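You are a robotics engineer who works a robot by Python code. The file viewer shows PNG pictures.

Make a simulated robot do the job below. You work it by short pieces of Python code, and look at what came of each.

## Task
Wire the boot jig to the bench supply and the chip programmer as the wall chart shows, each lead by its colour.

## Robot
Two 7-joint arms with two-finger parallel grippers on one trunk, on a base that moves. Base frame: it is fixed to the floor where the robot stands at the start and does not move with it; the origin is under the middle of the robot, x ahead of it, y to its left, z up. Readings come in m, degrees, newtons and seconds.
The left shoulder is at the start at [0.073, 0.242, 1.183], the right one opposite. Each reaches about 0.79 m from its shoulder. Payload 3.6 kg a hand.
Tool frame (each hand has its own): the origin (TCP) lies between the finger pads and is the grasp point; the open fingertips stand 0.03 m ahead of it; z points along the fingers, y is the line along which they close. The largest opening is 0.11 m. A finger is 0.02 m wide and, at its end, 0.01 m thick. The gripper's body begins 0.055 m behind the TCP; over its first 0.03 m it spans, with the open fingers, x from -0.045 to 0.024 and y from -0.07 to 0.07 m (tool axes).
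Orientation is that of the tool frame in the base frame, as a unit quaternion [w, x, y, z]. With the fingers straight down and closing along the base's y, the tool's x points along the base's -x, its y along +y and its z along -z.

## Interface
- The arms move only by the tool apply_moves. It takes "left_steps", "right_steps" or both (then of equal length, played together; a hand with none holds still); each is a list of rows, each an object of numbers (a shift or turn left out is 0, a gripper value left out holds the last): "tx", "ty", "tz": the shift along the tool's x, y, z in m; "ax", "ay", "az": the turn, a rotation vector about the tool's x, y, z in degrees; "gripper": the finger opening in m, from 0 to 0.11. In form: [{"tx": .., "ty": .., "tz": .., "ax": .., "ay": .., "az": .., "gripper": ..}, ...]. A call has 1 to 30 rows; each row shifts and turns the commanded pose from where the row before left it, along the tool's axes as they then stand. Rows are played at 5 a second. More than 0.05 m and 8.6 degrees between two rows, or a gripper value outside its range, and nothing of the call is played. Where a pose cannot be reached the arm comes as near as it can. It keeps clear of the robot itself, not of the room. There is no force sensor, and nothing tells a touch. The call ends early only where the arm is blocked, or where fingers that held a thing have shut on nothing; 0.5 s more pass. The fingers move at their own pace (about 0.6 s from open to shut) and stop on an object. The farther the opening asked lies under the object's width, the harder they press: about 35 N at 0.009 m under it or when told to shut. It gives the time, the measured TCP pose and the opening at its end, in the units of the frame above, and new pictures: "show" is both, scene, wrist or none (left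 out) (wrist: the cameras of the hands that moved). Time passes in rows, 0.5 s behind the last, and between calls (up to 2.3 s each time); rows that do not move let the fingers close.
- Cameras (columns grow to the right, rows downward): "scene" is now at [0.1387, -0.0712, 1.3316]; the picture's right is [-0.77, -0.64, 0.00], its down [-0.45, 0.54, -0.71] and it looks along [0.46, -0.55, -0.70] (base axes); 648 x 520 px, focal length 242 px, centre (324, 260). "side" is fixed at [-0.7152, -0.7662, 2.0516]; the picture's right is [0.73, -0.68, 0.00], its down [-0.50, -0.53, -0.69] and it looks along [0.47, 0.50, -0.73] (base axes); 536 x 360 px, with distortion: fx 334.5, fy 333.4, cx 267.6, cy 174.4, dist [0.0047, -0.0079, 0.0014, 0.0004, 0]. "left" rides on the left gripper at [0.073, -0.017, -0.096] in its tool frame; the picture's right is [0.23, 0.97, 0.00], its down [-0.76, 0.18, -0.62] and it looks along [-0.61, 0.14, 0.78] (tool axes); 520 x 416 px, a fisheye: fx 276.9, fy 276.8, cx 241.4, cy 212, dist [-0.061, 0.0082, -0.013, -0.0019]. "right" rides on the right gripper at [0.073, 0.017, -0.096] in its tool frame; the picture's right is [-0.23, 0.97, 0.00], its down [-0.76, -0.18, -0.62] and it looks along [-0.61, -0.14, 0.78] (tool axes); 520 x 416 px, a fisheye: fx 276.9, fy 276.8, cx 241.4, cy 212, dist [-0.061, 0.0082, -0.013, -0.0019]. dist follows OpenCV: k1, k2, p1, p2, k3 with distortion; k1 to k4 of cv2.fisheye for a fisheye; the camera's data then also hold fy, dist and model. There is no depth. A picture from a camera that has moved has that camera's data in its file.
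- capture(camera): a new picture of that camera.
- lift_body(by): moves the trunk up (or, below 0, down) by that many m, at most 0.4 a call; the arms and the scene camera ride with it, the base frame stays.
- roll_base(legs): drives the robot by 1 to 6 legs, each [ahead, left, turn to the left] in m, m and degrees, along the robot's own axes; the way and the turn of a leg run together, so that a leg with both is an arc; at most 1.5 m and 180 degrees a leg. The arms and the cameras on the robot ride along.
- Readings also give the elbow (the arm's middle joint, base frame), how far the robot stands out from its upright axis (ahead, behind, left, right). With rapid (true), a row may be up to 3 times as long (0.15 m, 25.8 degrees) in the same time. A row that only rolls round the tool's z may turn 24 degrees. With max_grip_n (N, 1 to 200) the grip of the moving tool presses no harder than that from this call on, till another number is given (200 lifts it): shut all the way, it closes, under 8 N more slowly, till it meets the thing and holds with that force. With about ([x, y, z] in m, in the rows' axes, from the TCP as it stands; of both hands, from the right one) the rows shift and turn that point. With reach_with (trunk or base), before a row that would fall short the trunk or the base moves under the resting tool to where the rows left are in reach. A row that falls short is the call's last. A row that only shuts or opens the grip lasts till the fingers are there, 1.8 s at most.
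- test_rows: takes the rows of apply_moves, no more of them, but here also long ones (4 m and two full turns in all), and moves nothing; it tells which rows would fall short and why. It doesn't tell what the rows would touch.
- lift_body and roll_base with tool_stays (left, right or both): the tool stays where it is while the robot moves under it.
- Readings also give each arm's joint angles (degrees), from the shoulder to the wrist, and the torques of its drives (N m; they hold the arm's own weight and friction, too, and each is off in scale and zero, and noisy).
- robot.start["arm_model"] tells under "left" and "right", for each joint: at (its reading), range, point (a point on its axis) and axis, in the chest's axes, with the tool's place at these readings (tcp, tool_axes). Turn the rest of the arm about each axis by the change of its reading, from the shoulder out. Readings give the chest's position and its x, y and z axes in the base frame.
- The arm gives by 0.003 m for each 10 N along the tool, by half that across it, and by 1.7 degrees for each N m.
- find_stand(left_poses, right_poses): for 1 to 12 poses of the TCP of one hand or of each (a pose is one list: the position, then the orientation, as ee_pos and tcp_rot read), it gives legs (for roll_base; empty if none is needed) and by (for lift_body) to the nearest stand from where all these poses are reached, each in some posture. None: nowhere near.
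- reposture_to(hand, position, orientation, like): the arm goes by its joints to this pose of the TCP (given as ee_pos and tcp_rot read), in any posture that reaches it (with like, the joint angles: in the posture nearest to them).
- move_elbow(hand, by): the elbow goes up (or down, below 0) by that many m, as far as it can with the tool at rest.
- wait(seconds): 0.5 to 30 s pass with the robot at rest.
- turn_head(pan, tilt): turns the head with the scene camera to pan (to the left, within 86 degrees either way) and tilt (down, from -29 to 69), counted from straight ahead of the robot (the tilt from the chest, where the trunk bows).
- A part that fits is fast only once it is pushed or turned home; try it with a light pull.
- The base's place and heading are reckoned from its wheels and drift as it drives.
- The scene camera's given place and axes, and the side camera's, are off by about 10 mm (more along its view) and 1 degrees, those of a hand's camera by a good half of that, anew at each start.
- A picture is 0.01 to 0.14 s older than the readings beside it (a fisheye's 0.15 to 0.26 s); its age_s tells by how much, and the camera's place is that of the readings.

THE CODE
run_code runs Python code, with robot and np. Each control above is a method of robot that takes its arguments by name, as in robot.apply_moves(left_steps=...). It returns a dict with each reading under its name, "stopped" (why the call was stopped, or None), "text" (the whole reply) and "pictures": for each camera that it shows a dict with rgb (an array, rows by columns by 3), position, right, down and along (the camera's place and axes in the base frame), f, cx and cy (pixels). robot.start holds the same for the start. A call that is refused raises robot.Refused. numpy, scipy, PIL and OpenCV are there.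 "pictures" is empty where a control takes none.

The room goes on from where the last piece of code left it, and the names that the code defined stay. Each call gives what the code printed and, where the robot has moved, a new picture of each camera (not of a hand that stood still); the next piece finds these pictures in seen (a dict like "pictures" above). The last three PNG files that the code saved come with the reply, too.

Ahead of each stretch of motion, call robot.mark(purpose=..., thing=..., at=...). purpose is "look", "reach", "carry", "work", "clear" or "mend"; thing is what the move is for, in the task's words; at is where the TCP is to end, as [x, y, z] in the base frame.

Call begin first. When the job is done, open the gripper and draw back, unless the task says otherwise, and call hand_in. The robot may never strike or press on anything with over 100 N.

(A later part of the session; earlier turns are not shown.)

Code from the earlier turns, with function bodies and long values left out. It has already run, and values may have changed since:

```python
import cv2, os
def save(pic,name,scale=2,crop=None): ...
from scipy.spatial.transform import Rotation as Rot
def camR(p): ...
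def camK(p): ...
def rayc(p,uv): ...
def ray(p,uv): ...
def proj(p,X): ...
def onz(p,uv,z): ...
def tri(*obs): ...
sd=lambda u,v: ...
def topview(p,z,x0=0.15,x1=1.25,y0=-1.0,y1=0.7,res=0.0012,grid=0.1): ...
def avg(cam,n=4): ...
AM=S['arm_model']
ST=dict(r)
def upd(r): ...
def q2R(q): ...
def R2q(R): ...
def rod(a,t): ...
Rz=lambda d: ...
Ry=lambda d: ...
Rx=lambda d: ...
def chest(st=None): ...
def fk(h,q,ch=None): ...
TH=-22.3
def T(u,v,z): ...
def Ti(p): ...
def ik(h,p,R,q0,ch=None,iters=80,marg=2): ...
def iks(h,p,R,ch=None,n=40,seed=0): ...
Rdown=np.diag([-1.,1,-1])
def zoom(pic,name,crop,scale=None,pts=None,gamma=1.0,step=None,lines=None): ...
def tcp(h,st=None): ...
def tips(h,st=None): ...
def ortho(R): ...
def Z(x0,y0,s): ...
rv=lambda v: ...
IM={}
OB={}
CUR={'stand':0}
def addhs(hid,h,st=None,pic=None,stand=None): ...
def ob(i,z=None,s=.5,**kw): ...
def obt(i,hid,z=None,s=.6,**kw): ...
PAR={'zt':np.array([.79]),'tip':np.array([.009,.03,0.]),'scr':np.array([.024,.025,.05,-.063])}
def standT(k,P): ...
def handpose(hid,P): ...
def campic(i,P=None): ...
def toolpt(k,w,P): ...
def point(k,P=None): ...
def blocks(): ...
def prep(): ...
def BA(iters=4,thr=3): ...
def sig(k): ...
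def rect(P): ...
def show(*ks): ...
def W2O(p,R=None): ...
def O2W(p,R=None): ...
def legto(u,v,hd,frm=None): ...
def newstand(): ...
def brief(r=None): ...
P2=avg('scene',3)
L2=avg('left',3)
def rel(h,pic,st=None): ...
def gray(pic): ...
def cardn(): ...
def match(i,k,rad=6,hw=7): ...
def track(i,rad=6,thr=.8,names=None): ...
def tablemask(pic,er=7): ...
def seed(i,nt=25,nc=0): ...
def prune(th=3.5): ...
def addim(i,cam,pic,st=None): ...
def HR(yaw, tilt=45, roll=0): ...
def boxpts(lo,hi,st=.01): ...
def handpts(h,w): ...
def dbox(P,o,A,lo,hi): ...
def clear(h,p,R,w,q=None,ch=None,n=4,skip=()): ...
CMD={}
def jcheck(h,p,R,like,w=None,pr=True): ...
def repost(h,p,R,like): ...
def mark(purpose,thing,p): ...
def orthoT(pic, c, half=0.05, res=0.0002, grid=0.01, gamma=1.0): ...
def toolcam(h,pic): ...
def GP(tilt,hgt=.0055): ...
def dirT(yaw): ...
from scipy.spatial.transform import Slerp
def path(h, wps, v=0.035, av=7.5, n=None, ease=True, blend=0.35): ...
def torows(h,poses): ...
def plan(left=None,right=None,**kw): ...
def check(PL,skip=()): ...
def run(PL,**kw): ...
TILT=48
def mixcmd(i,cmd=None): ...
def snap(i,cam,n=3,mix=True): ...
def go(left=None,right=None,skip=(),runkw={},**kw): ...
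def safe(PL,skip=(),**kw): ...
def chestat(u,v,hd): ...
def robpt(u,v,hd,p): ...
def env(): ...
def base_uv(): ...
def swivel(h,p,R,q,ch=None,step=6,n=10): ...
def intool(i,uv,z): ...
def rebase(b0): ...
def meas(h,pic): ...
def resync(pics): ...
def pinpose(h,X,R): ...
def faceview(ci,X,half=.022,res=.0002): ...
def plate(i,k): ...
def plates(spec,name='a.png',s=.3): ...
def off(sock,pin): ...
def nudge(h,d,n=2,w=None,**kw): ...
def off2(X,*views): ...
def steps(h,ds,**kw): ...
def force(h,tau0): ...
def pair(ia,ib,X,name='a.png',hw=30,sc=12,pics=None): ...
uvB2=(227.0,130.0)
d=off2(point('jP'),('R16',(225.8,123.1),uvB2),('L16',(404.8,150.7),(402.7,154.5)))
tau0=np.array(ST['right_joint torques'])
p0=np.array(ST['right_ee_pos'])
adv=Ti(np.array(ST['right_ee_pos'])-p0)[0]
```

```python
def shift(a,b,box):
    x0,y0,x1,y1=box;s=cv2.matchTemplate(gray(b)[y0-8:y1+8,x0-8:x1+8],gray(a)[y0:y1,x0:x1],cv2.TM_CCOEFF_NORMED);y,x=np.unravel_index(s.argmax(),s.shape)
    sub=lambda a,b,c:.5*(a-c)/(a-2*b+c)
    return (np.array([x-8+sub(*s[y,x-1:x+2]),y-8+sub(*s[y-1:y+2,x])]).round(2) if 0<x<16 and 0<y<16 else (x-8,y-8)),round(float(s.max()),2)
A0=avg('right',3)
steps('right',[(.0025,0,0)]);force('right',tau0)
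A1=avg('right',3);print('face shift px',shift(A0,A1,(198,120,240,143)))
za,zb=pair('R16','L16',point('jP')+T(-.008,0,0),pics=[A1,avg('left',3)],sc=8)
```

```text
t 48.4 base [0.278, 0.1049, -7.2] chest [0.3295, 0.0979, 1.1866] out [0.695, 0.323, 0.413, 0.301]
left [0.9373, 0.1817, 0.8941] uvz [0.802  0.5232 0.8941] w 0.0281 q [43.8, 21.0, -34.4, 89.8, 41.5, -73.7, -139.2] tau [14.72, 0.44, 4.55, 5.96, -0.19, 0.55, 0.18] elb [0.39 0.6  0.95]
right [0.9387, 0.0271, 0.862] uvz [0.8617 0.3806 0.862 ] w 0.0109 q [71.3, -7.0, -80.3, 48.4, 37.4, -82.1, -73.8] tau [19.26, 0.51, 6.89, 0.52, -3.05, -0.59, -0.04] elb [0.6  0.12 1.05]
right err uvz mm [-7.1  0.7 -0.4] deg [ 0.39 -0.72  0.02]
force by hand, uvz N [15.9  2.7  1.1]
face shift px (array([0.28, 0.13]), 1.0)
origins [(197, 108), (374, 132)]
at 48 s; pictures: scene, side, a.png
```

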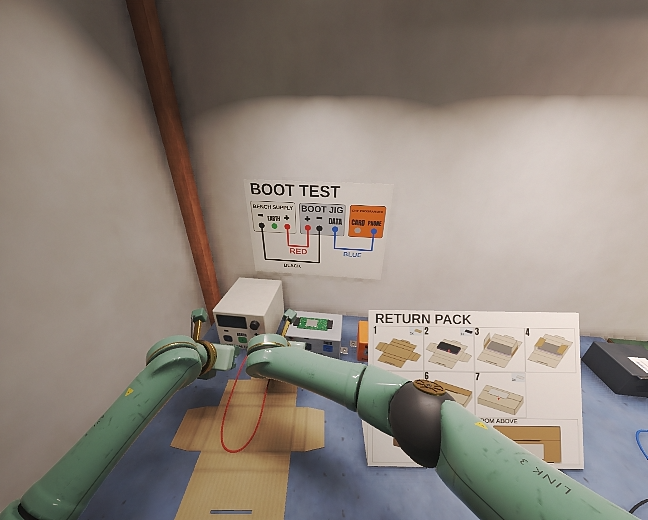

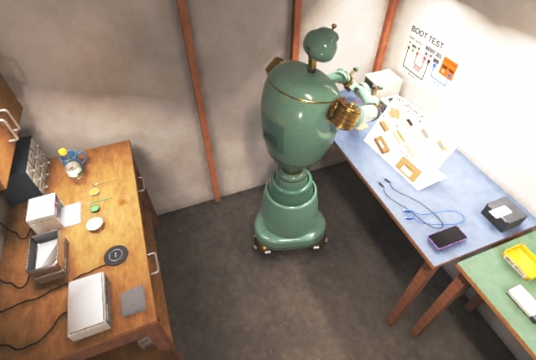

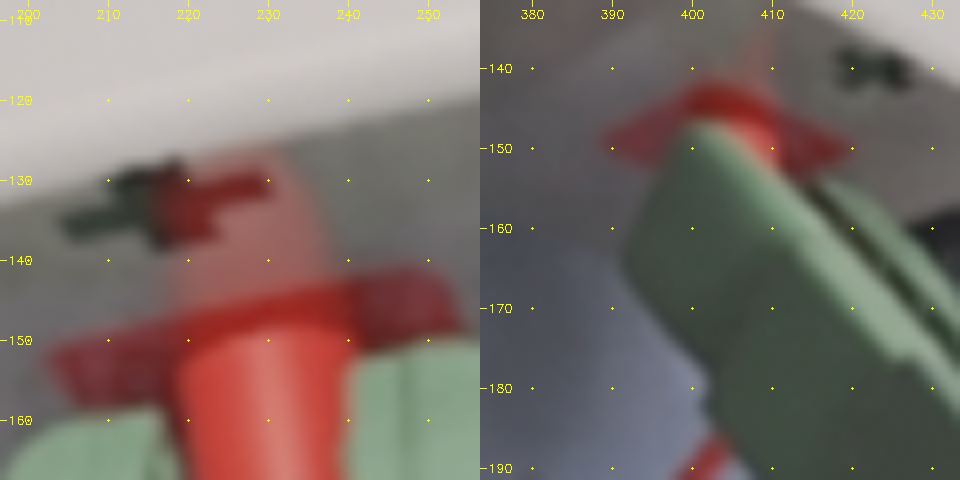

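```python
steps('right',[(-.003,0,0)]*3);force('right',tau0)
A2=avg('right',3);print('face shift px',shift(A1,A2,(198,120,240,143)))
za,zb=pair('R16','L16',point('jP')+T(-.008,0,0),pics=[A2,avg('left',3)],sc=8)
zoom(L2,'b.png',(255,0,325,55),16);zoom(P2,'c.png',(250,462,310,520),16)
```

```text
t 49.3 base [0.2784, 0.1048, -7.2] chest [0.3338, 0.097, 1.1854] out [0.694, 0.323, 0.413, 0.301]
left [0.9411, 0.1807, 0.8917] uvz [0.8059 0.5238 0.8917] w 0.0281 q [43.8, 21.0, -34.4, 89.8, 41.5, -73.7, -139.2] tau [15.17, 0.53, 4.31, 6.14, -0.18, 0.51, 0.2] elb [0.39 0.6  0.95]
right [0.9384, 0.0272, 0.8614] uvz [0.8613 0.3806 0.8614] w 0.0109 q [70.8, -6.4, -80.5, 50.4, 36.4, -83.3, -72.5] tau [13.05, -3.41, 4.84, 4.4, -0.75, -0.59, 0.01] elb [0.6  0.12 1.04]
right err uvz mm [ 1.6  0.7 -1. ] deg [ 0.18  0.09 -0.01]
force by hand, uvz N [-5.1 -3.1  3. ]
face shift px (array([ 0.44, -0.54]), 0.99)
origins [(197, 108), (374, 132)]
at 49 s; pictures: scene, side, a.png, b.png, c.png
```

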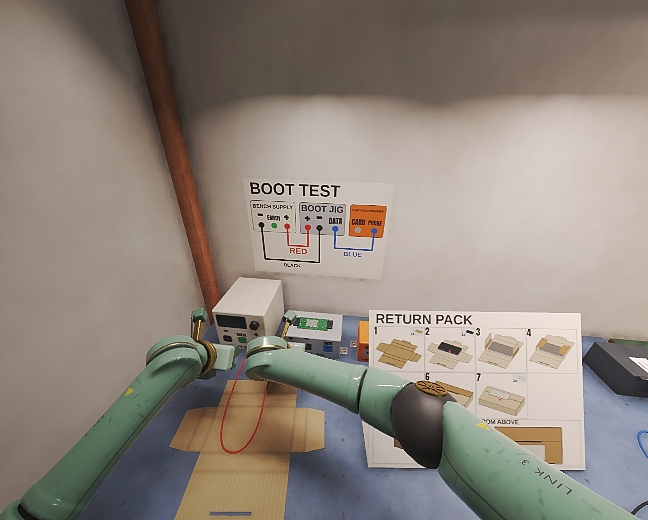

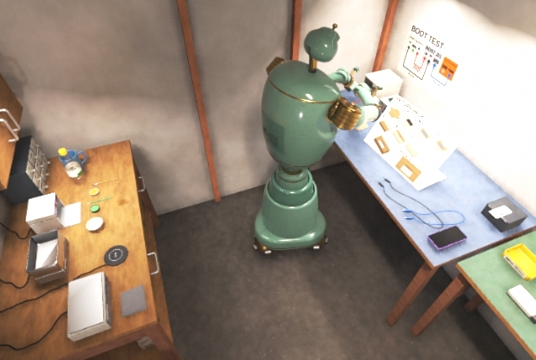

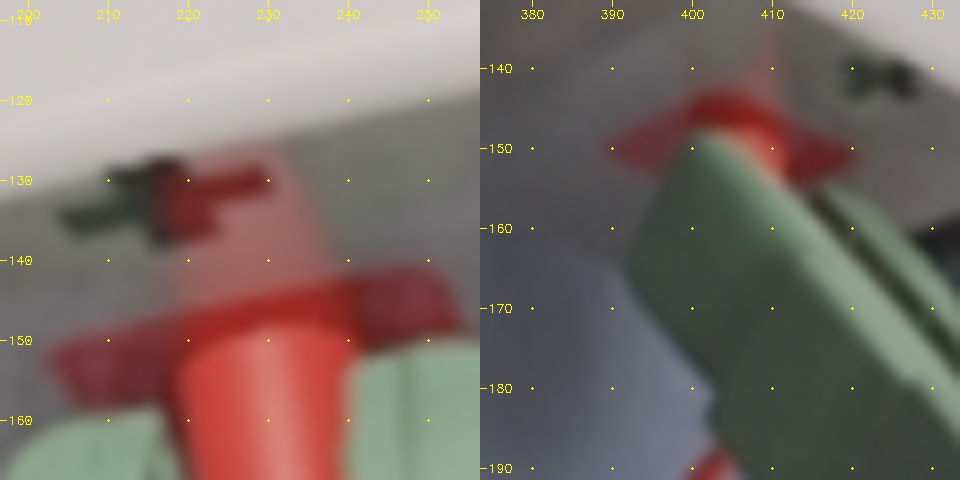

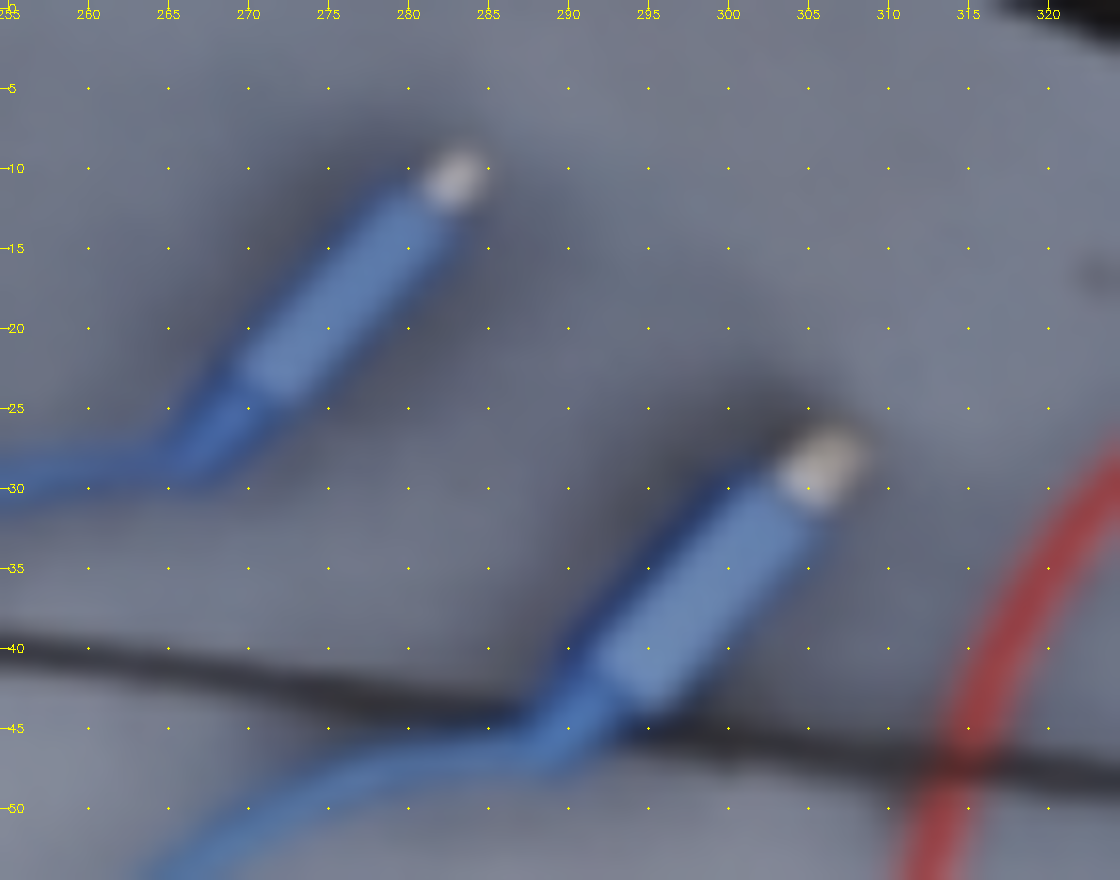

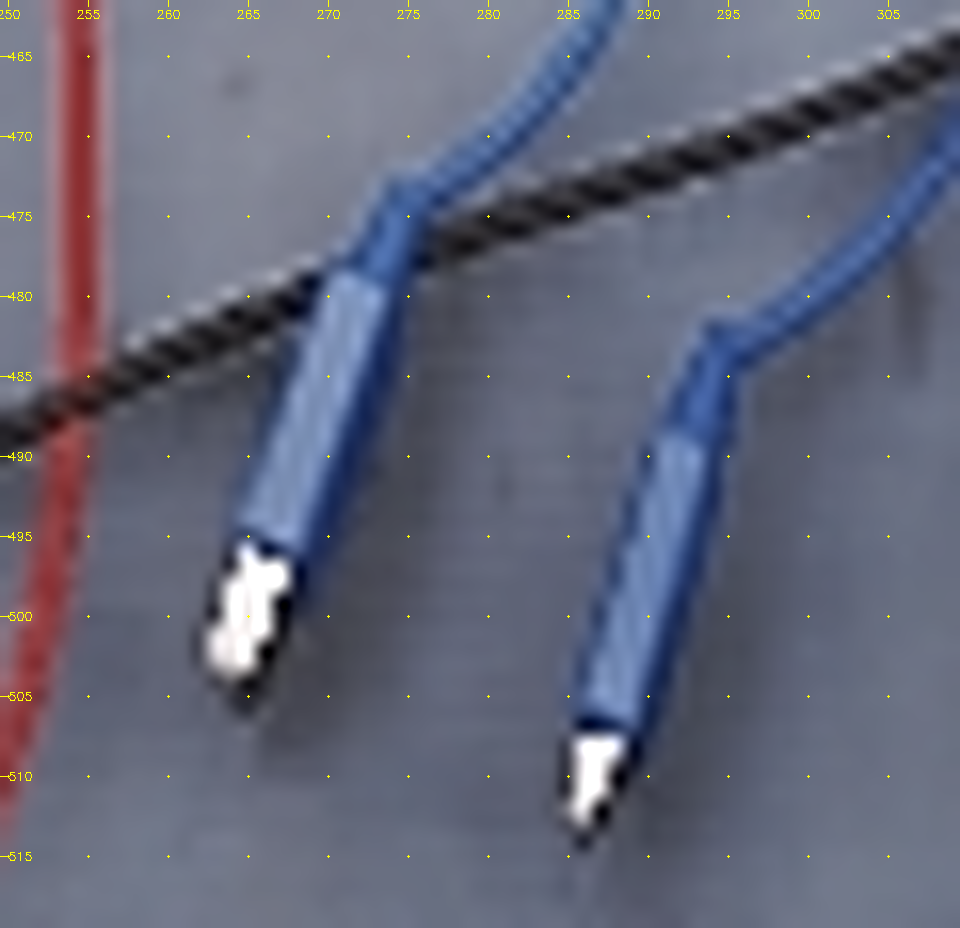

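```python
save(np.hstack([orthoT(campic(i),(.568,-.14,PAR['zt'][0]+.0065)) for i in('L0','R0','L2')]),'a.png',1)
def follow(h,q,wps,ch,n=8):
    # continuous tracking through world waypoints, with the chest at ch
    p0,R0,_,_=fk(h,q,ch);q=np.array(q,float);worst=0;rg=np.array(AM[h]['range']);mg=999;b6=999
    for p,R in wps:
        p,R=W2O(p,R);sl=Slerp([0,1],Rot.from_matrix([R0,R]));m=max(n,int(np.degrees(Rot.from_matrix(R0.T@R).magnitude())/10))
        for s in np.linspace(0,1,m+1)[1:]:
            q,e=ik(h,p0+(p-p0)*s,sl(s).as_matrix(),q,ch,25,0);worst=max(worst,e);mg=min(mg,(q-rg[:,0]).min(),(rg[:,1]-q).min());b6=min(b6,abs(q[5]))
        p0,R0=p,R
    return q,round(worst,3),round(mg),round(b6)
K={'k1':T(.588,-.134,.804),'k2':T(.548,-.146,.804)}
for st in[(.17,-.52,25),(.17,-.52,40),(.15,-.45,20),(.17,-.6,45),(.13,-.40,10),(.19,-.62,55)]:
    ch=chestat(*st);print(st)
    for h,k in(('left','k2'),('right','k1')):
      for tl in(48,35):
        R=HR(107,tl);p=K[k]-R@GP(tl)
        q,e,mg,b6=follow(h,ST[h+'_joint angles'],[(p+[0,0,.1],R),(p,R)],ch)
        print('  ',h,tl,q.round(),e,mg,b6,Ti(fk(h,q,ch)[2][3]).round(2),clear(h,p,R,.028,q,ch,2,skip=[('finger','table'),('body','table')]))
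```

```text
(0.17, -0.52, 25)
   left 48 [  32.  -18.  -18.   74.   -5. -138.  -37.] 0.016 0 84 [ 0.3  -0.31  0.92] [(0.065, 'body', 'card'), (0.065, 'body', 'foot')]
   left 35 [  32.  -16.  -15.   82.   11. -143.  -37.] 0.022 0 84 [ 0.3  -0.29  0.92] [(0.076, 'body', 'card'), (0.076, 'body', 'foot')]
   right 48 [  60.   -5.  -65.   52.   90.  -54. -172.] 0.172 0 37 [ 0.54 -0.56  1.  ] [(0.029, 'body', 'card'), (0.032, 'body', 'foot')]
   right 35 [  68.  -10.  -73.   45.   90.  -63. -172.] 0.12 0 58 [ 0.54 -0.52  1.04] [(0.04, 'body', 'card'), (0.05, 'body', 'foot')]
(0.17, -0.52, 40)
   left 48 [  50.  -21.  -49.   48.   28. -140.  -17.] 0.052 0 84 [ 0.31 -0.26  0.98] [(0.065, 'body', 'card'), (0.065, 'body', 'foot')]
   left 35 [  47.  -17.  -42.   59.   35. -141.  -22.] 0.048 0 85 [ 0.29 -0.24  0.97] [(0.076, 'body', 'card'), (0.076, 'body', 'foot')]
   right 48 [  72.   23.  -92.   77.   90.  -30. -172.] 0.084 0 30 [ 0.64 -0.56  1.05] [(0.029, 'body', 'card'), (0.032, 'body', 'foot')]
   right 35 [  74.   17.  -88.   73.   89.  -51. -172.] 0.032 0 51 [ 0.63 -0.53  1.05] [(0.04, 'body', 'card'), (0.05, 'body', 'foot')]
(0.15, -0.45, 20)
   left 48 [  33.  -19.  -23.   71.   10. -155.  -16.] 0.043 0 83 [ 0.31 -0.26  0.93] [(0.065, 'body', 'card'), (0.065, 'body', 'foot')]
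   left 35 [  31.  -18.  -18.   82.   20. -155.  -20.] 0.057 0 84 [ 0.3  -0.25  0.92] [(0.076, 'body', 'card'), (0.076, 'body', 'foot')]
   right 48 [  55.   -0.  -60.   61.   90.  -62. -172.] 0.176 0 33 [ 0.51 -0.55  0.98] [(0.029, 'body', 'card'), (0.032, 'body', 'foot')]
   right 35 [  65.   -3.  -72.   58.   90.  -68. -172.] 0.115 0 58 [ 0.53 -0.52  1.02] [(0.04, 'body', 'card'), (0.05, 'body', 'foot')]
(0.17, -0.6, 45)
   left 48 [  59.  -23.  -45.   29.   15. -116.  -35.] 0.03 0 82 [ 0.31 -0.32  1.02] [(0.065, 'body', 'card'), (0.065, 'body', 'foot')]
   left 35 [  56.  -20.  -34.   43.   18. -119.  -43.] 0.021 0 84 [ 0.29 -0.3   1.  ] [(0.076, 'body', 'card'), (0.076, 'body', 'foot')]
   right 48 [  65.   13.  -74.   61.   90.  -41. -172.] 0.115 0 35 [ 0.61 -0.57  1.02] [(0.029, 'body', 'card'), (0.032, 'body', 'foot')]
   right 35 [  71.    7.  -77.   54.   90.  -56. -172.] 0.067 0 56 [ 0.6  -0.53  1.04] [(0.04, 'body', 'card'), (0.05, 'body', 'foot')]
(0.13, -0.4, 10)
   left 48 [  30.  -21.  -14.   75.    8. -159.  -11.] 0.062 0 83 [ 0.31 -0.24  0.93] [(0.065, 'body', 'card'), (0.065, 'body', 'foot')]
   left 35 [  28.  -20.  -11.   86.   16. -158.  -16.] 0.075 0 84 [ 0.3  -0.24  0.92] [(0.076, 'body', 'card'), (0.076, 'body', 'foot')]
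   right 48 [  54.  -10.  -51.   52.   90.  -74. -172.] 0.22 0 33 [ 0.45 -0.51  0.98] [(0.029, 'body', 'card'), (0.032, 'body', 'foot')]
   right 35 [  62.  -12.  -64.   49.   90.  -75. -172.] 0.163 0 55 [ 0.47 -0.49  1.02] [(0.04, 'body', 'card'), (0.05, 'body', 'foot')]
(0.19, -0.62, 55)
   left 48 [  70.  -23.  -88.   13.   51. -102.  -37.] 0.124 0 82 [ 0.29 -0.31  1.05] [(0.065, 'body', 'card'), (0.065, 'body', 'foot')]
   left 35 [ 72. -23. -74.  17.  51. -99. -45.] 0.068 0 83 [ 0.3  -0.3   1.07] [(0.076, 'body', 'card'), (0.076, 'body', 'foot')]
   right 48 [  85.   25. -114.   73.   87.  -13. -172.] 0.012 0 13 [ 0.68 -0.53  1.1 ] [(0.029, 'body', 'card'), (0.032, 'body', 'foot')]
   right 35 [  72.   21.  -83.   68.   86.  -51. -172.] 0.005 0 51 [ 0.65 -0.53  1.05] [(0.04, 'body', 'card'), (0.05, 'body', 'foot')]
at 49 s; pictures: a.png
```

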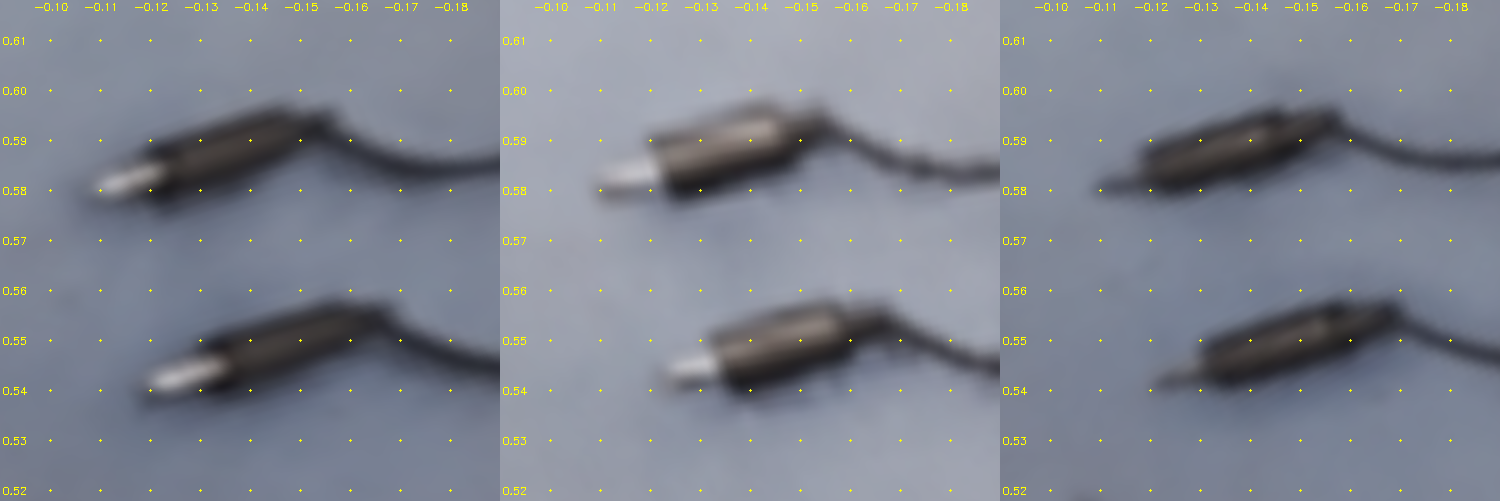

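```python
RG=np.array(AM['left']['range']);SH=np.array([.0194,.2417,.0002]);EL=np.array([.0293,0,-.312]);W0=np.array([0,0,-.6]);A6=np.array([0,-.866,.5]);MY=np.diag([1.,-1,1])
_q4=np.linspace(11.5,144,300);_w=np.array([EL+Ry(-a)@(W0-EL) for a in _q4]);_d=np.linalg.norm(_w,axis=1)
wrap=lambda a:(a+180)%360-180
def aik(h,p,R,ch,n=72):
    c,C=ch;p=C.T@(p-c);R=C.T@R
    if h=='right':p=MY@p;R=MY@R@MY
    W=p-.19*R[:,2]-SH;d=np.linalg.norm(W)
    if not _d[-1]<d<_d[0]:return np.zeros((0,7)),np.zeros((0,3))
    q4=np.interp(-d,-_d,_q4);w=EL+Ry(-q4)@(W0-EL);ax=np.cross(w,W);Ra=rod(ax/np.linalg.norm(ax),np.arctan2(np.linalg.norm(ax),w@W))
    R3=Rot.from_rotvec(np.linspace(0,2*np.pi,n,endpoint=False)[:,None]*W/d).as_matrix()@Ra
    e=Rot.from_matrix(R3).as_euler('YXZ',degrees=True);e[:,0]*=-1;e2=np.c_[wrap(e[:,0]+180),wrap(180-e[:,1]),wrap(e[:,2]+180)]
    M=np.transpose(R3@Ry(-q4),(0,2,1))@R@Rdown;z=M[:,:,2];cq=(z[:,2]-.25)/.75;ok=abs(cq)<=1;Q=[];E=[]
    for sg in(-1,1):
        q6=sg*np.arccos(np.clip(cq,-1,1));R6=Rot.from_rotvec(q6[:,None]*A6).as_matrix();q5=np.arctan2(z[:,1],z[:,0])-np.arctan2(R6[:,1,2],R6[:,0,2])
        R7=np.transpose(Rot.from_rotvec(q5[:,None]*[0,0,1.]).as_matrix()@R6,(0,2,1))@M;q7=np.arctan2(R7[:,1,0],R7[:,0,0])
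        for ee in(e,e2):
            q=np.c_[ee,np.full(n,q4),wrap(np.degrees(q5)),np.degrees(q6),np.degrees(q7)];k=ok&(q>RG[:,0]).all(1)&(q<RG[:,1]).all(1);Q.append(q[k]);E.append((R3@EL+SH)[k])
    Q=np.vstack(Q);E=np.vstack(E)
    if h=='right':E=E@MY
    return Q,E@C.T+c
marg=lambda Q:np.minimum(Q-RG[:,0],RG[:,1]-Q).min(-1)
def best(h,p,R,ch,sg=None):
    Q,E=aik(h,*W2O(p,R),ch)
    if sg:k=Q[:,5]*sg>0;Q,E=Q[k],E[k]
    if not len(Q):return -1,None,None
    m=np.minimum(np.minimum(marg(Q),Q[:,3]-25),abs(Q[:,5])-10);i=m.argmax();return round(m[i]),Q[i].round(),Ti(E[i]).round(2)
Q,E=aik('right',*tcp('right'),chest());print(Q[np.abs(Q-ST['right_joint angles']).sum(1).argmin()].round(),ST['right_joint angles'])
for tl in(48,38):
  res=[]
  for u in(.12,.17,.21):
    for v in np.arange(-.75,-.15,.05):
      for hd in range(-20,70,10):
        ch=chestat(u,v,hd);R=HR(106,tl)
        a=best('left',K['k2']-R@GP(tl),R,ch,-1);a2=best('left',K['k2']-R@GP(tl)+[0,0,.08],R,ch,-1)
        for sg in(-1,1):
            b_=best('right',K['k1']-R@GP(tl),R,ch,sg);res.append((min(a[0],a2[0],b_[0]),sg,u,round(v,2),hd,a[1],b_[1],b_[2]))
  for sg in(-1,1):
    for x in sorted([x for x in res if x[1]==sg],key=lambda a:-a[0])[:4]:print(tl,*x)
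```

```text
[ 71.  -7. -81.  49.  37. -83. -72.] [70.8, -6.4, -80.5, 50.4, 36.4, -83.3, -72.5]
48 23 -1 0.17 -0.45 20 [  86.    4. -118.   78.  122. -135.   38.] [  75.    5. -100.   67.  112.  -33.  147.] [ 0.59 -0.55  1.06]
48 23 -1 0.17 -0.4 10 [  88.    9. -120.   87.  129. -134.   49.] [ 68.   0. -89.  65. 108. -45. 144.] [ 0.54 -0.55  1.03]
48 22 -1 0.12 -0.45 20 [  79.   -0. -107.   61.  114. -142.   29.] [ 72.   2. -90.  53. 121. -44. 135.] [ 0.53 -0.54  1.04]
48 22 -1 0.17 -0.55 30 [  81.    4. -109.   68.  103. -133.   16.] [ 72.  -1. -89.  51. 108. -37. 148.] [ 0.58 -0.56  1.04]
48 27 1 0.17 -0.45 20 [  86.    4. -118.   78.  122. -135.   38.] [ 70.   5. -91.  67. -96.  39. -49.] [ 0.58 -0.56  1.03]
48 26 1 0.21 -0.6 40 [  72.    3.  -94.   65.   85. -137.    4.] [  65.    5.  -77.   59. -117.   40.  -33.] [ 0.62 -0.57  1.01]
48 26 1 0.21 -0.5 30 [  85.    3. -117.   80.  115. -135.   32.] [  61.   10.  -79.   76. -123.   44.  -32.] [ 0.62 -0.57  1.  ]
48 26 1 0.21 -0.45 20 [  87.    7. -120.   89.  124. -137.   47.] [  65.    6.  -87.   75. -113.   42.  -37.] [ 0.61 -0.57  1.01]
38 26 -1 0.12 -0.35 10 [  84.    6. -108.   76.  122. -133.   40.] [ 78.   3. -98.  62. 117. -51. 145.] [ 0.52 -0.51  1.07]
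38 23 -1 0.12 -0.4 20 [  79.    0. -101.   67.  113. -137.   29.] [  88.    6. -114.   66.  128.  -35.  144.] [ 0.56 -0.51  1.11]
38 23 -1 0.17 -0.3 0 [  85.   14. -112.   95.  129. -131.   60.] [  78.    1. -102.   73.  113.  -49.  149.] [ 0.53 -0.52  1.07]
38 22 -1 0.21 -0.25 -10 [  85.   17. -114.  105.  131. -125.   73.] [  76.   -1. -102.   80.  110.  -52.  150.] [ 0.53 -0.52  1.06]
38 30 1 0.21 -0.5 30 [  84.   10. -110.   86.  109. -129.   25.] [  72.    7.  -90.   73. -121.   49.  -23.] [ 0.64 -0.54  1.04]
38 30 1 0.21 -0.4 20 [  86.    8. -114.   93.  121. -131.   45.] [  71.   12.  -92.   86. -122.   51.  -26.] [ 0.63 -0.54  1.04]
38 29 1 0.17 -0.5 30 [  80.    6. -104.   74.  105. -131.   18.] [  74.    6.  -90.   65. -110.   48.  -34.] [ 0.6  -0.54  1.05]
38 28 1 0.17 -0.4 20 [  82.    5. -108.   83.  119. -135.   40.] [  73.   11.  -92.   78. -112.   50.  -37.] [ 0.59 -0.54  1.05]
at 49 s; pictures: none, as the robot has not moved
```

```python
b=base_uv();print(b)
p,R=O2W(*CMD['right']);pr=robpt(*b,[.46,-.07,1.07]);pl=robpt(*b,[.53,.13,1.05])
mark('clear','red lead',pr)
PL=plan(right=[(p+T(-.03,0,.035),R),(pr,HR(35,TILT))],left=[(pl,HR(12,TILT))],v=.04)
PL['right']=[(*CMD['right'],.028)]+PL['right'];PL['left']=[(*CMD['left'],None)]+PL['left']
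safe(PL)
def basecheck(stands):
    b0=base_uv();res={};R0_=Rz(TH+b0[2]);loc={h:(R0_.T@(O2W(tcp(h)[0])-T(b0[0],b0[1],0)),R0_.T@O2W(*tcp(h))[1]) for h in CMD};prev=np.array(b0)
    for st in stands:
        for s in np.linspace(0,1,15):
            bb=prev+(np.array(st)-prev)*s;ch=chestat(*bb)
            for h in CMD:
                for c in clear(h,robpt(*bb,loc[h][0]),Rz(TH+bb[2])@loc[h][1],ST[h+'_width'],ST[h+'_joint angles'],ch,3):
                    if c[0]<res.get((h,)+c[1:],(9,))[0]:res[(h,)+c[1:]]=(c[0],bb.round(2).tolist())
        prev=np.array(st)
    out=sorted([(v,k) for k,v in res.items()]);print(out[:5]);return out[0][0][0]
basecheck([(.17,-.45,20)])
```

```text
(np.float64(0.22091625530284845), np.float64(0.2031998639455919), np.float64(14.98875955200548))
left 10 rows; q [  43.    6.  -25.  125.   56. -141. -101.] err 0 [((0.036, 0), ('upper', 'post')), ((0.044, 0), ('finger', 'knob')), ((0.051, 0), ('fore', 'post')), ((0.06, 0), ('finger', 'supply')), ((0.067, 0), ('finger', 'table'))]
right 10 rows; q [  73.   30.  -61.  135.   79. -123.  -75.] err 0 [((0.005, 0), ('finger', 'jig')), ((0.037, 0), ('finger', 'table')), ((0.046, 0), ('finger', 'supply')), ((0.05, 0), ('body', 'knob')), ((0.059, 0), ('body', 'supply'))]
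every row is in reach
t 52.0 base [0.2782, 0.1049, -7.2] chest [0.3334, 0.0972, 1.1852] out [0.557, 0.323, 0.325, 0.454]
left [0.8188, 0.1705, 1.0519] uvz [0.6965 0.4681 1.0519] w 0.0281 q [43.1, 5.6, -24.7, 125.3, 56.6, -142.2, -100.8] tau [12.52, -1.4, 2.26, 3.59, -0.32, 0.2, 0.22] elb [0.42 0.52 0.94]
right [0.7275, -0.0213, 1.0677] uvz [0.6844 0.256  1.0677] w 0.0287 q [74.7, 31.6, -63.3, 135.1, 78.2, -119.2, -75.2] tau [9.86, -0.64, 6.55, 0.77, -0.62, -0.41, 0.02] elb [ 0.64 -0.08  1.08]
left err uvz mm [-2.8  2.3  1.9] deg [ 0.18 -0.04  0.19]
right err uvz mm [ 1.   1.5 -2.3] deg [0.16 0.09 0.06]
[((0.067, [0.22, 0.16, 15.35]), ('right', 'finger', 'card')), ((0.073, [0.2, -0.08, 17.14]), ('left', 'finger', 'card')), ((0.099, [0.22, 0.2, 14.99]), ('left', 'upper', 'table')), ((0.102, [0.22, 0.2, 14.99]), ('right', 'upper', 'card')), ((0.105, [0.22, 0.2, 14.99]), ('left', 'upper', 'post'))]
at 52 s; pictures: scene, right, left, side
```

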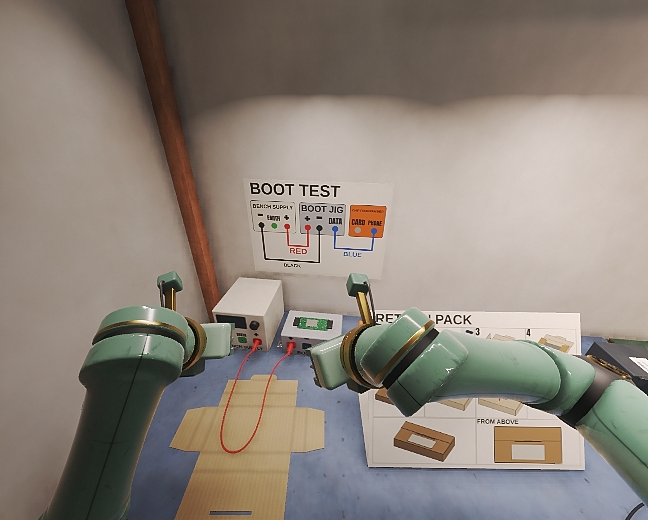

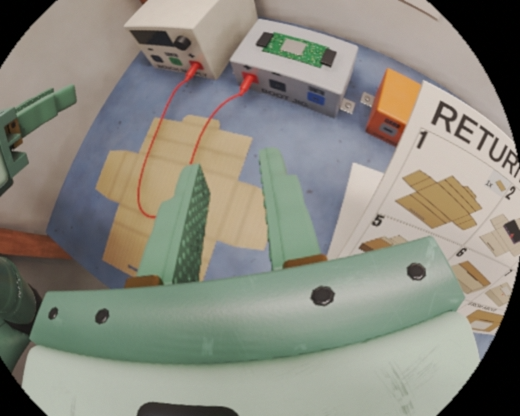

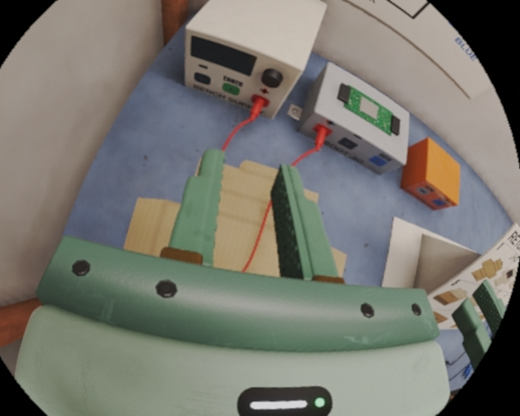

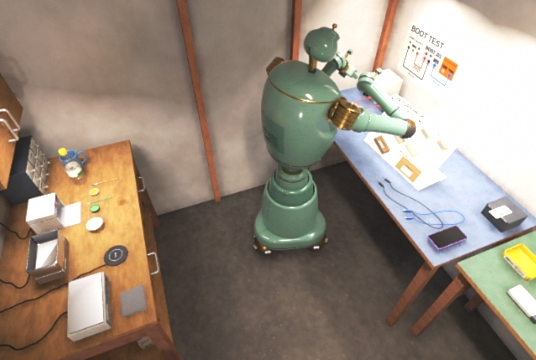

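```python
def drive(stands,tag):
    b0=list(ST['robot x, y, heading']);legs=[];frm=None
    for st in stands:
        l,frm=legto(*st,frm);l[1]*=1.045;legs.append(l)
    r=upd(robot.roll_base(legs=legs));newstand();brief(r);rebase(b0)
    pics={h:avg(h,4) for h in CMD};resync(pics)
    for h in CMD:i=h[0].upper()+tag;addim(i,h,pics[h]);mixcmd(i)
    snap('P'+tag,'scene',3)
    return r
def locate(ims,rad=8):
    for i in ims:track(i,rad)
    BA(3,99);prune(5)
    for i in ims:track(i,3)
    BA(2,99);prune();BA(2,4);print('stand',PAR['s_%d'%CUR['stand']],np.round(base_uv(),3))
R=HR(106,TILT);mark('reach','black lead',K['k1']-R@GP(TILT))
drive([(.17,-.45,20)],'20');locate(['L20','R20','P20'])
```

```text
t 56.7 base [-0.0115, -0.5188, -1.4] chest [0.0415, -0.5214, 1.1853] out [0.558, 0.313, 0.325, 0.454]
left [0.5189, -0.3982, 1.0524] uvz [ 0.6336 -0.1717  1.0524] w 0.0281 q [43.2, 5.6, -24.8, 125.1, 56.5, -142.1, -100.8] tau [12.32, -1.68, 3.04, 4.2, -0.19, 0.16, 0.19] elb [ 0.35 -0.14  0.94]
right [0.4467, -0.5974, 1.0672] uvz [ 0.6419 -0.3834  1.0672] w 0.0287 q [74.8, 31.6, -63.4, 135.2, 78.3, -119.3, -75.0] tau [9.79, -0.68, 6.95, 0.93, -0.6, -0.36, 0.0] elb [ 0.64 -0.72  1.08]
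left err uvz mm [-4.   2.3  2.4] deg [ 0.72  0.04 -0.05]
right err uvz mm [-1.2  2.4 -2.8] deg [ 0.35  0.   -0.14]
left resid mm [-0.5  0.3  1.7]
right resid mm [ 0.5 -0.3 -2.8]
L20 tracked 36 median shift [-0.5063 -0.985 ]
R20 tracked 47 median shift [-1.7516 -1.0471]
P20 tracked 44 median shift [-1.7303 -0.5708]
chi2 6338.4 obs 962 zt 0.7978 +- 0.0007
pruned 19
L20 tracked 34 median shift [-0.0183 -0.0238]
R20 tracked 41 median shift [-0.066  -0.0291]
P20 tracked 40 median shift [0.0203 0.0108]
chi2 1239.5 obs 950 zt 0.7978 +- 0.0007
pruned 5
chi2 1031.8 obs 945 zt 0.7978 +- 0.0007
  res ('L10', 'S85') [-4.5  3.8]
  res ('L10', 'S87') [4.5 2.4]
stand [-0.0005 -0.0026 -0.0032] [ 0.187 -0.487 20.718]
at 57 s; pictures: scene, right, left, side
```

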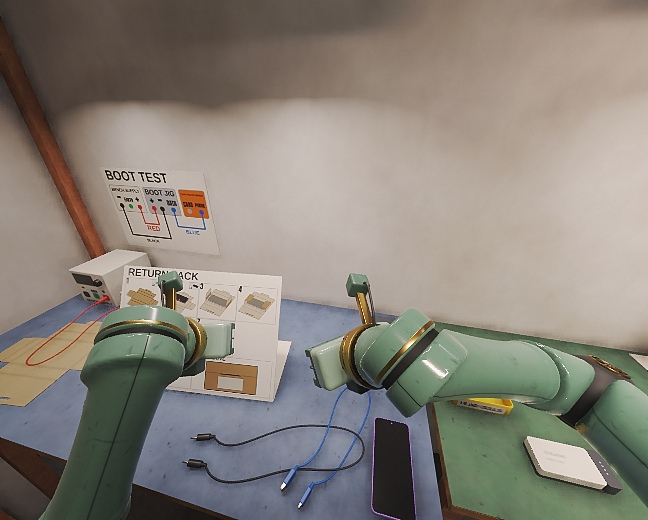

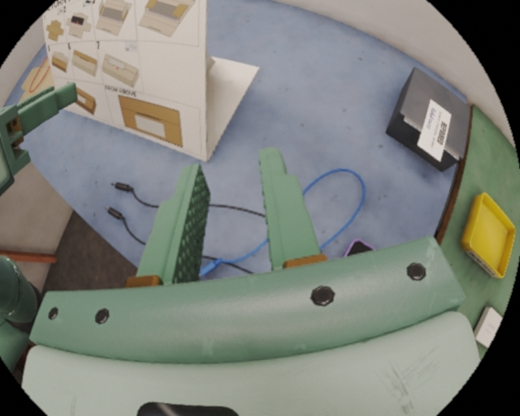

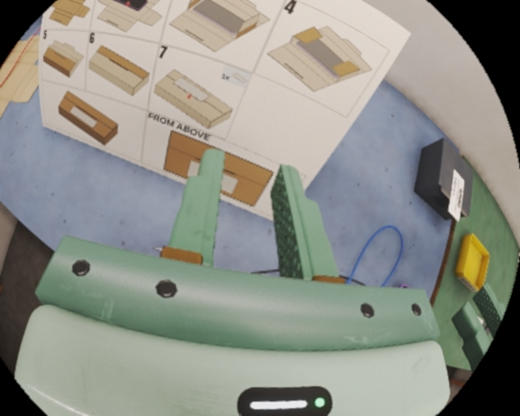

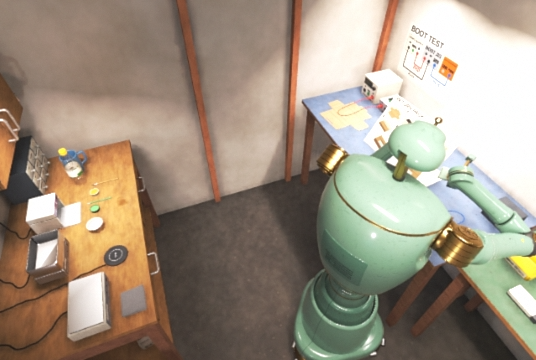

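```python
def drive(stands,tag):
    b0=list(ST['robot x, y, heading']);legs=[];frm=None
    for st in stands:
        l,frm=legto(*st,frm);legs.append(l)
    r=upd(robot.roll_base(legs=legs));newstand();brief(r);rebase(b0)
    pics={h:avg(h,4) for h in CMD};resync(pics)
    for h in CMD:i=h[0].upper()+tag;addim(i,h,pics[h]);mixcmd(i)
    snap('P'+tag,'scene',3)
    return r
for k in('S85','S87','S20','S14'):
    for kk in [x for x in OB if x[1]==k]:OB.pop(kk)
    PAR.pop('p_'+k)
ch=chest()
for yaw in(70,85,106):
    for p in[(.56,0,1.05),(.56,-.02,1.1),(.58,.02,1.0),(.56,-.15,.92),(.555,-.17,.83)]:
        print(yaw,p,best('left',T(*p),HR(yaw,TILT),ch,-1))
for p in[(.61,-.24,.90),(.595,-.16,.83)]:
    print(p,best('right',T(*p),HR(106,TILT),ch,1))
b=base_uv()
for yaw in(20,35,50):
  for p in[(.50,-.15,1.13),(.55,-.15,1.13),(.55,-.2,1.05)]:print('carry',yaw,p,best('right',robpt(*b,p),HR(yaw,TILT),ch,1),best('right',robpt(*b,p),HR(yaw,TILT),ch,-1))
ch2=chestat(.22,.2,15);R=HR(0,TILT)
print('plug',best('right',*pinpose('right',point('jM'),R),ch2,1),best('left',*pinpose('left',point('sM')+T(.014,0,0),R),ch2,-1))
zoom(IM['P20']['pic'],'a.png',(270,460,320,515),16)
```

```text
70 (0.56, 0, 1.05) (26, array([ 102.,   52.,  -96.,  118.,   97., -135.,  -19.]), array([0.29, 0.06, 1.19]))
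70 (0.56, -0.02, 1.1) (25, array([ 114.,   49., -100.,  119.,  109., -138.,  -15.]), array([0.3 , 0.05, 1.24]))
70 (0.58, 0.02, 1.0) (33, array([  90.,   51.,  -89.,  111.,   83., -128.,  -28.]), array([0.29, 0.05, 1.15]))
70 (0.56, -0.15, 0.92) (28, array([ 101.,   22., -119.,  115.,  101., -131.,   16.]), array([ 0.41, -0.04,  1.18]))
70 (0.555, -0.17, 0.83) (30, array([  83.,   19., -116.,  105.,   88., -134.,   16.]), array([ 0.41, -0.06,  1.09]))
85 (0.56, 0, 1.05) (30, array([ 116.,   43., -114.,  110.,  111., -134.,   -3.]), array([0.32, 0.03, 1.25]))
85 (0.56, -0.02, 1.1) (29, array([ 126.,   39., -116.,  111.,  121., -135.,   -2.]), array([0.32, 0.02, 1.29]))
85 (0.58, 0.02, 1.0) (34, array([ 105.,   43., -108.,  103.,   98., -130.,   -9.]), array([0.33, 0.03, 1.2 ]))
85 (0.56, -0.15, 0.92) (26, array([ 103.,   16., -121.,  107.,  114., -132.,   25.]), array([ 0.43, -0.06,  1.19]))
85 (0.555, -0.17, 0.83) (29, array([  86.,   14., -118.,   97.,  103., -135.,   27.]), array([ 0.43, -0.08,  1.1 ]))
106 (0.56, 0, 1.05) (25, array([ 120.,   33., -122.,   97.,  129., -138.,   14.]), array([ 0.36, -0.  ,  1.27]))
106 (0.56, -0.02, 1.1) (23, array([ 129.,   30., -124.,   98.,  139., -140.,   15.]), array([ 0.35, -0.02,  1.31]))
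106 (0.58, 0.02, 1.0) (29, array([ 110.,   33., -117.,   89.,  118., -135.,    8.]), array([0.37, 0.  , 1.22]))
106 (0.56, -0.15, 0.92) (26, array([ 101.,   13., -119.,   94.,  132., -138.,   39.]), array([ 0.44, -0.08,  1.18]))
106 (0.555, -0.17, 0.83) (27, array([  88.,    8., -120.,   84.,  120., -133.,   36.]), array([ 0.45, -0.11,  1.11]))
(0.61, -0.24, 0.9) (42, array([  69.,   19.,  -78.,   90., -114.,   54.,  -39.]), array([ 0.62, -0.66,  1.04]))
(0.595, -0.16, 0.83) (25, array([  70.,    2.,  -89.,   64., -100.,   40.,  -46.]), array([ 0.59, -0.57,  1.03]))
carry 20 (0.5, -0.15, 1.13) (15, array([ 126.,   42., -104.,  129., -149.,   95.,   64.]), array([ 0.62, -0.78,  1.29])) (15, array([  78.,   33.,  -51.,  129.,   99., -147.,  -54.]), array([ 0.64, -0.73,  1.1 ]))
carry 20 (0.55, -0.15, 1.13) (25, array([ 138.,   34., -122.,  119., -137.,   74.,   73.]), array([ 0.6 , -0.75,  1.34])) (25, array([  75.,   29.,  -47.,  119.,   87., -138.,  -71.]), array([ 0.64, -0.71,  1.09]))
carry 20 (0.55, -0.2, 1.05) (21, array([ 40.,   2., -10., 123., 128., 136., -40.]), array([ 0.52, -0.62,  0.93])) (21, array([  40.,    2.,  -10.,  123.,   49., -136., -119.]), array([ 0.52, -0.62,  0.93]))
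carry 35 (0.5, -0.15, 1.13) (14, array([ 106.,   50.,  -82.,  130., -150.,   94.,   41.]), array([ 0.63, -0.81,  1.21])) (14, array([  61.,   23.,  -28.,  130.,   97., -150.,  -81.]), array([ 0.61, -0.7 ,  1.03]))
carry 35 (0.55, -0.15, 1.13) (24, array([ 123.,   46., -104.,  120., -138.,   73.,   50.]), array([ 0.62, -0.8 ,  1.27])) (24, array([  61.,   19.,  -26.,  120.,   84., -139.,  -98.]), array([ 0.61, -0.68,  1.02]))
carry 35 (0.55, -0.2, 1.05) (22, array([ 40.,  -1.,  -1., 122., 139., 135., -57.]), array([ 0.51, -0.61,  0.93])) (22, array([  40.,   -1.,   -1.,  122.,   60., -135., -136.]), array([ 0.51, -0.61,  0.93]))
carry 50 (0.5, -0.15, 1.13) (15, array([  82.,   50.,  -54.,  129., -147.,   95.,   14.]), array([ 0.62, -0.82,  1.14])) (15, array([  55.,   17.,  -16.,  129.,  102., -148., -103.]), array([ 0.59, -0.68,  1.  ]))
carry 50 (0.55, -0.15, 1.13) (27, array([  95.,   50.,  -71.,  117., -137.,   80.,   18.]), array([ 0.63, -0.81,  1.18])) (27, array([  58.,   17.,  -17.,  117.,   90., -135., -118.]), array([ 0.6 , -0.67,  1.01]))
carry 50 (0.55, -0.2, 1.05) (25, array([  84.,   59.,  -73.,  119., -138.,   65.,   18.]), array([ 0.6 , -0.86,  1.14])) (25, array([  41.,    4.,    3.,  119.,   78., -136., -143.]), array([ 0.53, -0.64,  0.94]))
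plug (20, array([ 54.,  -2., -55.,  67., 144.,  91.,  41.]), array([0.57, 0.08, 0.98])) (32, array([  69.,   28.,  -72.,   63.,   53.,  -42., -137.]), array([0.44, 0.64, 1.05]))
at 57 s; pictures: a.png
```

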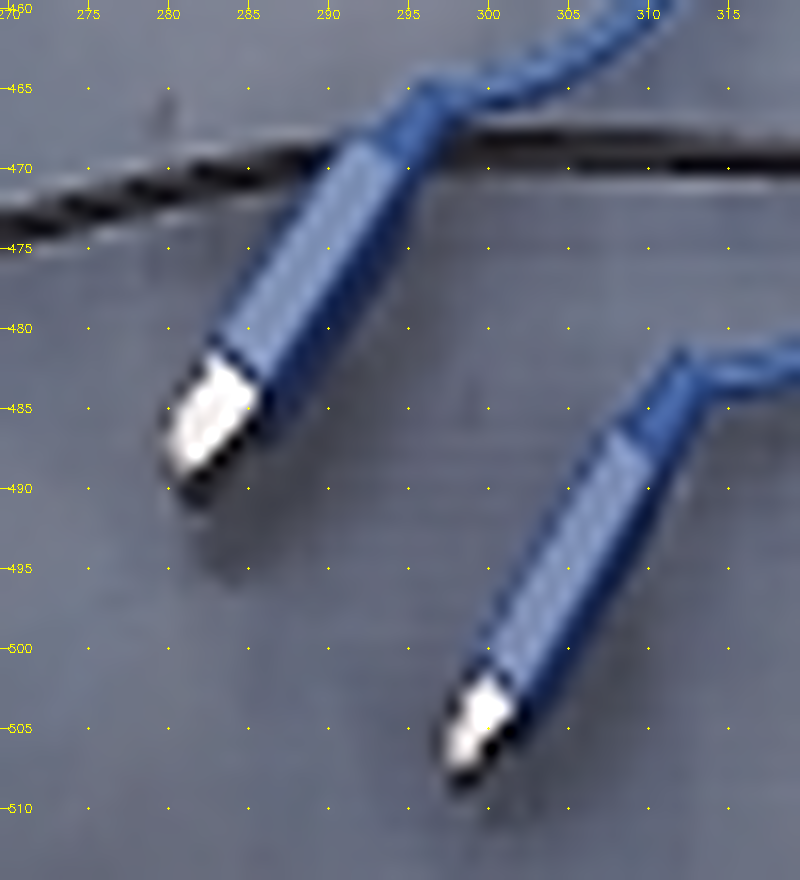

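```python
R=HR(106,TILT);pL=T(.56,0,1.06);pR=T(.625,-.29,.915)
qL,e,c=jcheck('left',pL,R,[120,33,-122,97,129,-138,14]);assert e==0 and c>.04
qR,e,c=jcheck('right',pR,R,[69,22,-78,95,-118,54,-36]);assert e==0 and c>.04
mark('reach','black lead',K['k2']-R@GP(TILT))
repost('left',pL,R,qL)
mark('reach','black lead',K['k1']-R@GP(TILT))
repost('right',pR,R,qR)
L21=snap('L21','left',4);R21=snap('R21','right',4)
```

```text
left [ 122.   33. -122.   97.  131. -138.   14.] 0 ((0.108, 'finger', 'card'), np.float64(0.6), [0.64, -0.2, 1.02]) [[0.63, -0.17, 1.05], [0.65, -0.25, 1.07], [0.65, -0.26, 1.04], [0.64, -0.2, 1.02], [0.61, -0.11, 1.03], [0.56, 0.0, 1.06]]
right [  69.   28.  -76.   98. -111.   55.  -41.] 0 ((0.087, 'finger', 'card'), np.float64(1.0), [0.62, -0.29, 0.92]) [[0.64, -0.39, 1.07], [0.68, -0.32, 1.12], [0.68, -0.28, 1.17], [0.63, -0.25, 1.17], [0.59, -0.24, 1.06], [0.62, -0.29, 0.92]]
t 59.8 base [-0.0114, -0.5186, -1.4] chest [0.0416, -0.5222, 1.1871] out [0.576, 0.313, 0.468, 0.454]
left [0.5179, -0.2072, 1.0614] uvz [0.5599 0.001  1.0614] w 0.0281 q [123.3, 32.8, -123.8, 97.4, 130.3, -136.1, 12.2] tau [15.62, -2.08, 6.41, -1.79, -0.31, -0.57, 0.21] elb [ 0.36 -0.01  1.28]
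right [0.4467, -0.5971, 1.0673] uvz [ 0.6407 -0.387   1.0673] w 0.0287 q [74.8, 31.5, -63.2, 135.2, 78.6, -119.6, -74.9] tau [9.82, -0.52, 6.95, 1.05, -0.63, -0.34, -0.01] elb [ 0.64 -0.73  1.08]
t 64.7 base [-0.0114, -0.5186, -1.4] chest [0.0424, -0.5225, 1.186] out [0.576, 0.313, 0.467, 0.432]
left [0.5178, -0.2083, 1.0594] uvz [ 0.5602 -0.      1.0594] w 0.0281 q [122.9, 32.7, -123.7, 97.2, 130.1, -135.9, 12.2] tau [15.88, -1.27, 5.86, -1.39, -0.36, -0.54, 0.24] elb [ 0.36 -0.01  1.28]
right [0.4687, -0.501, 0.9149] uvz [ 0.6249 -0.2897  0.9149] w 0.0287 q [68.5, 28.0, -76.3, 97.6, -111.0, 55.2, -41.6] tau [11.71, -0.88, 8.17, 3.52, 0.07, -0.64, 0.01] elb [ 0.62 -0.71  1.05]
at 65 s; pictures: scene, right, left, side
```

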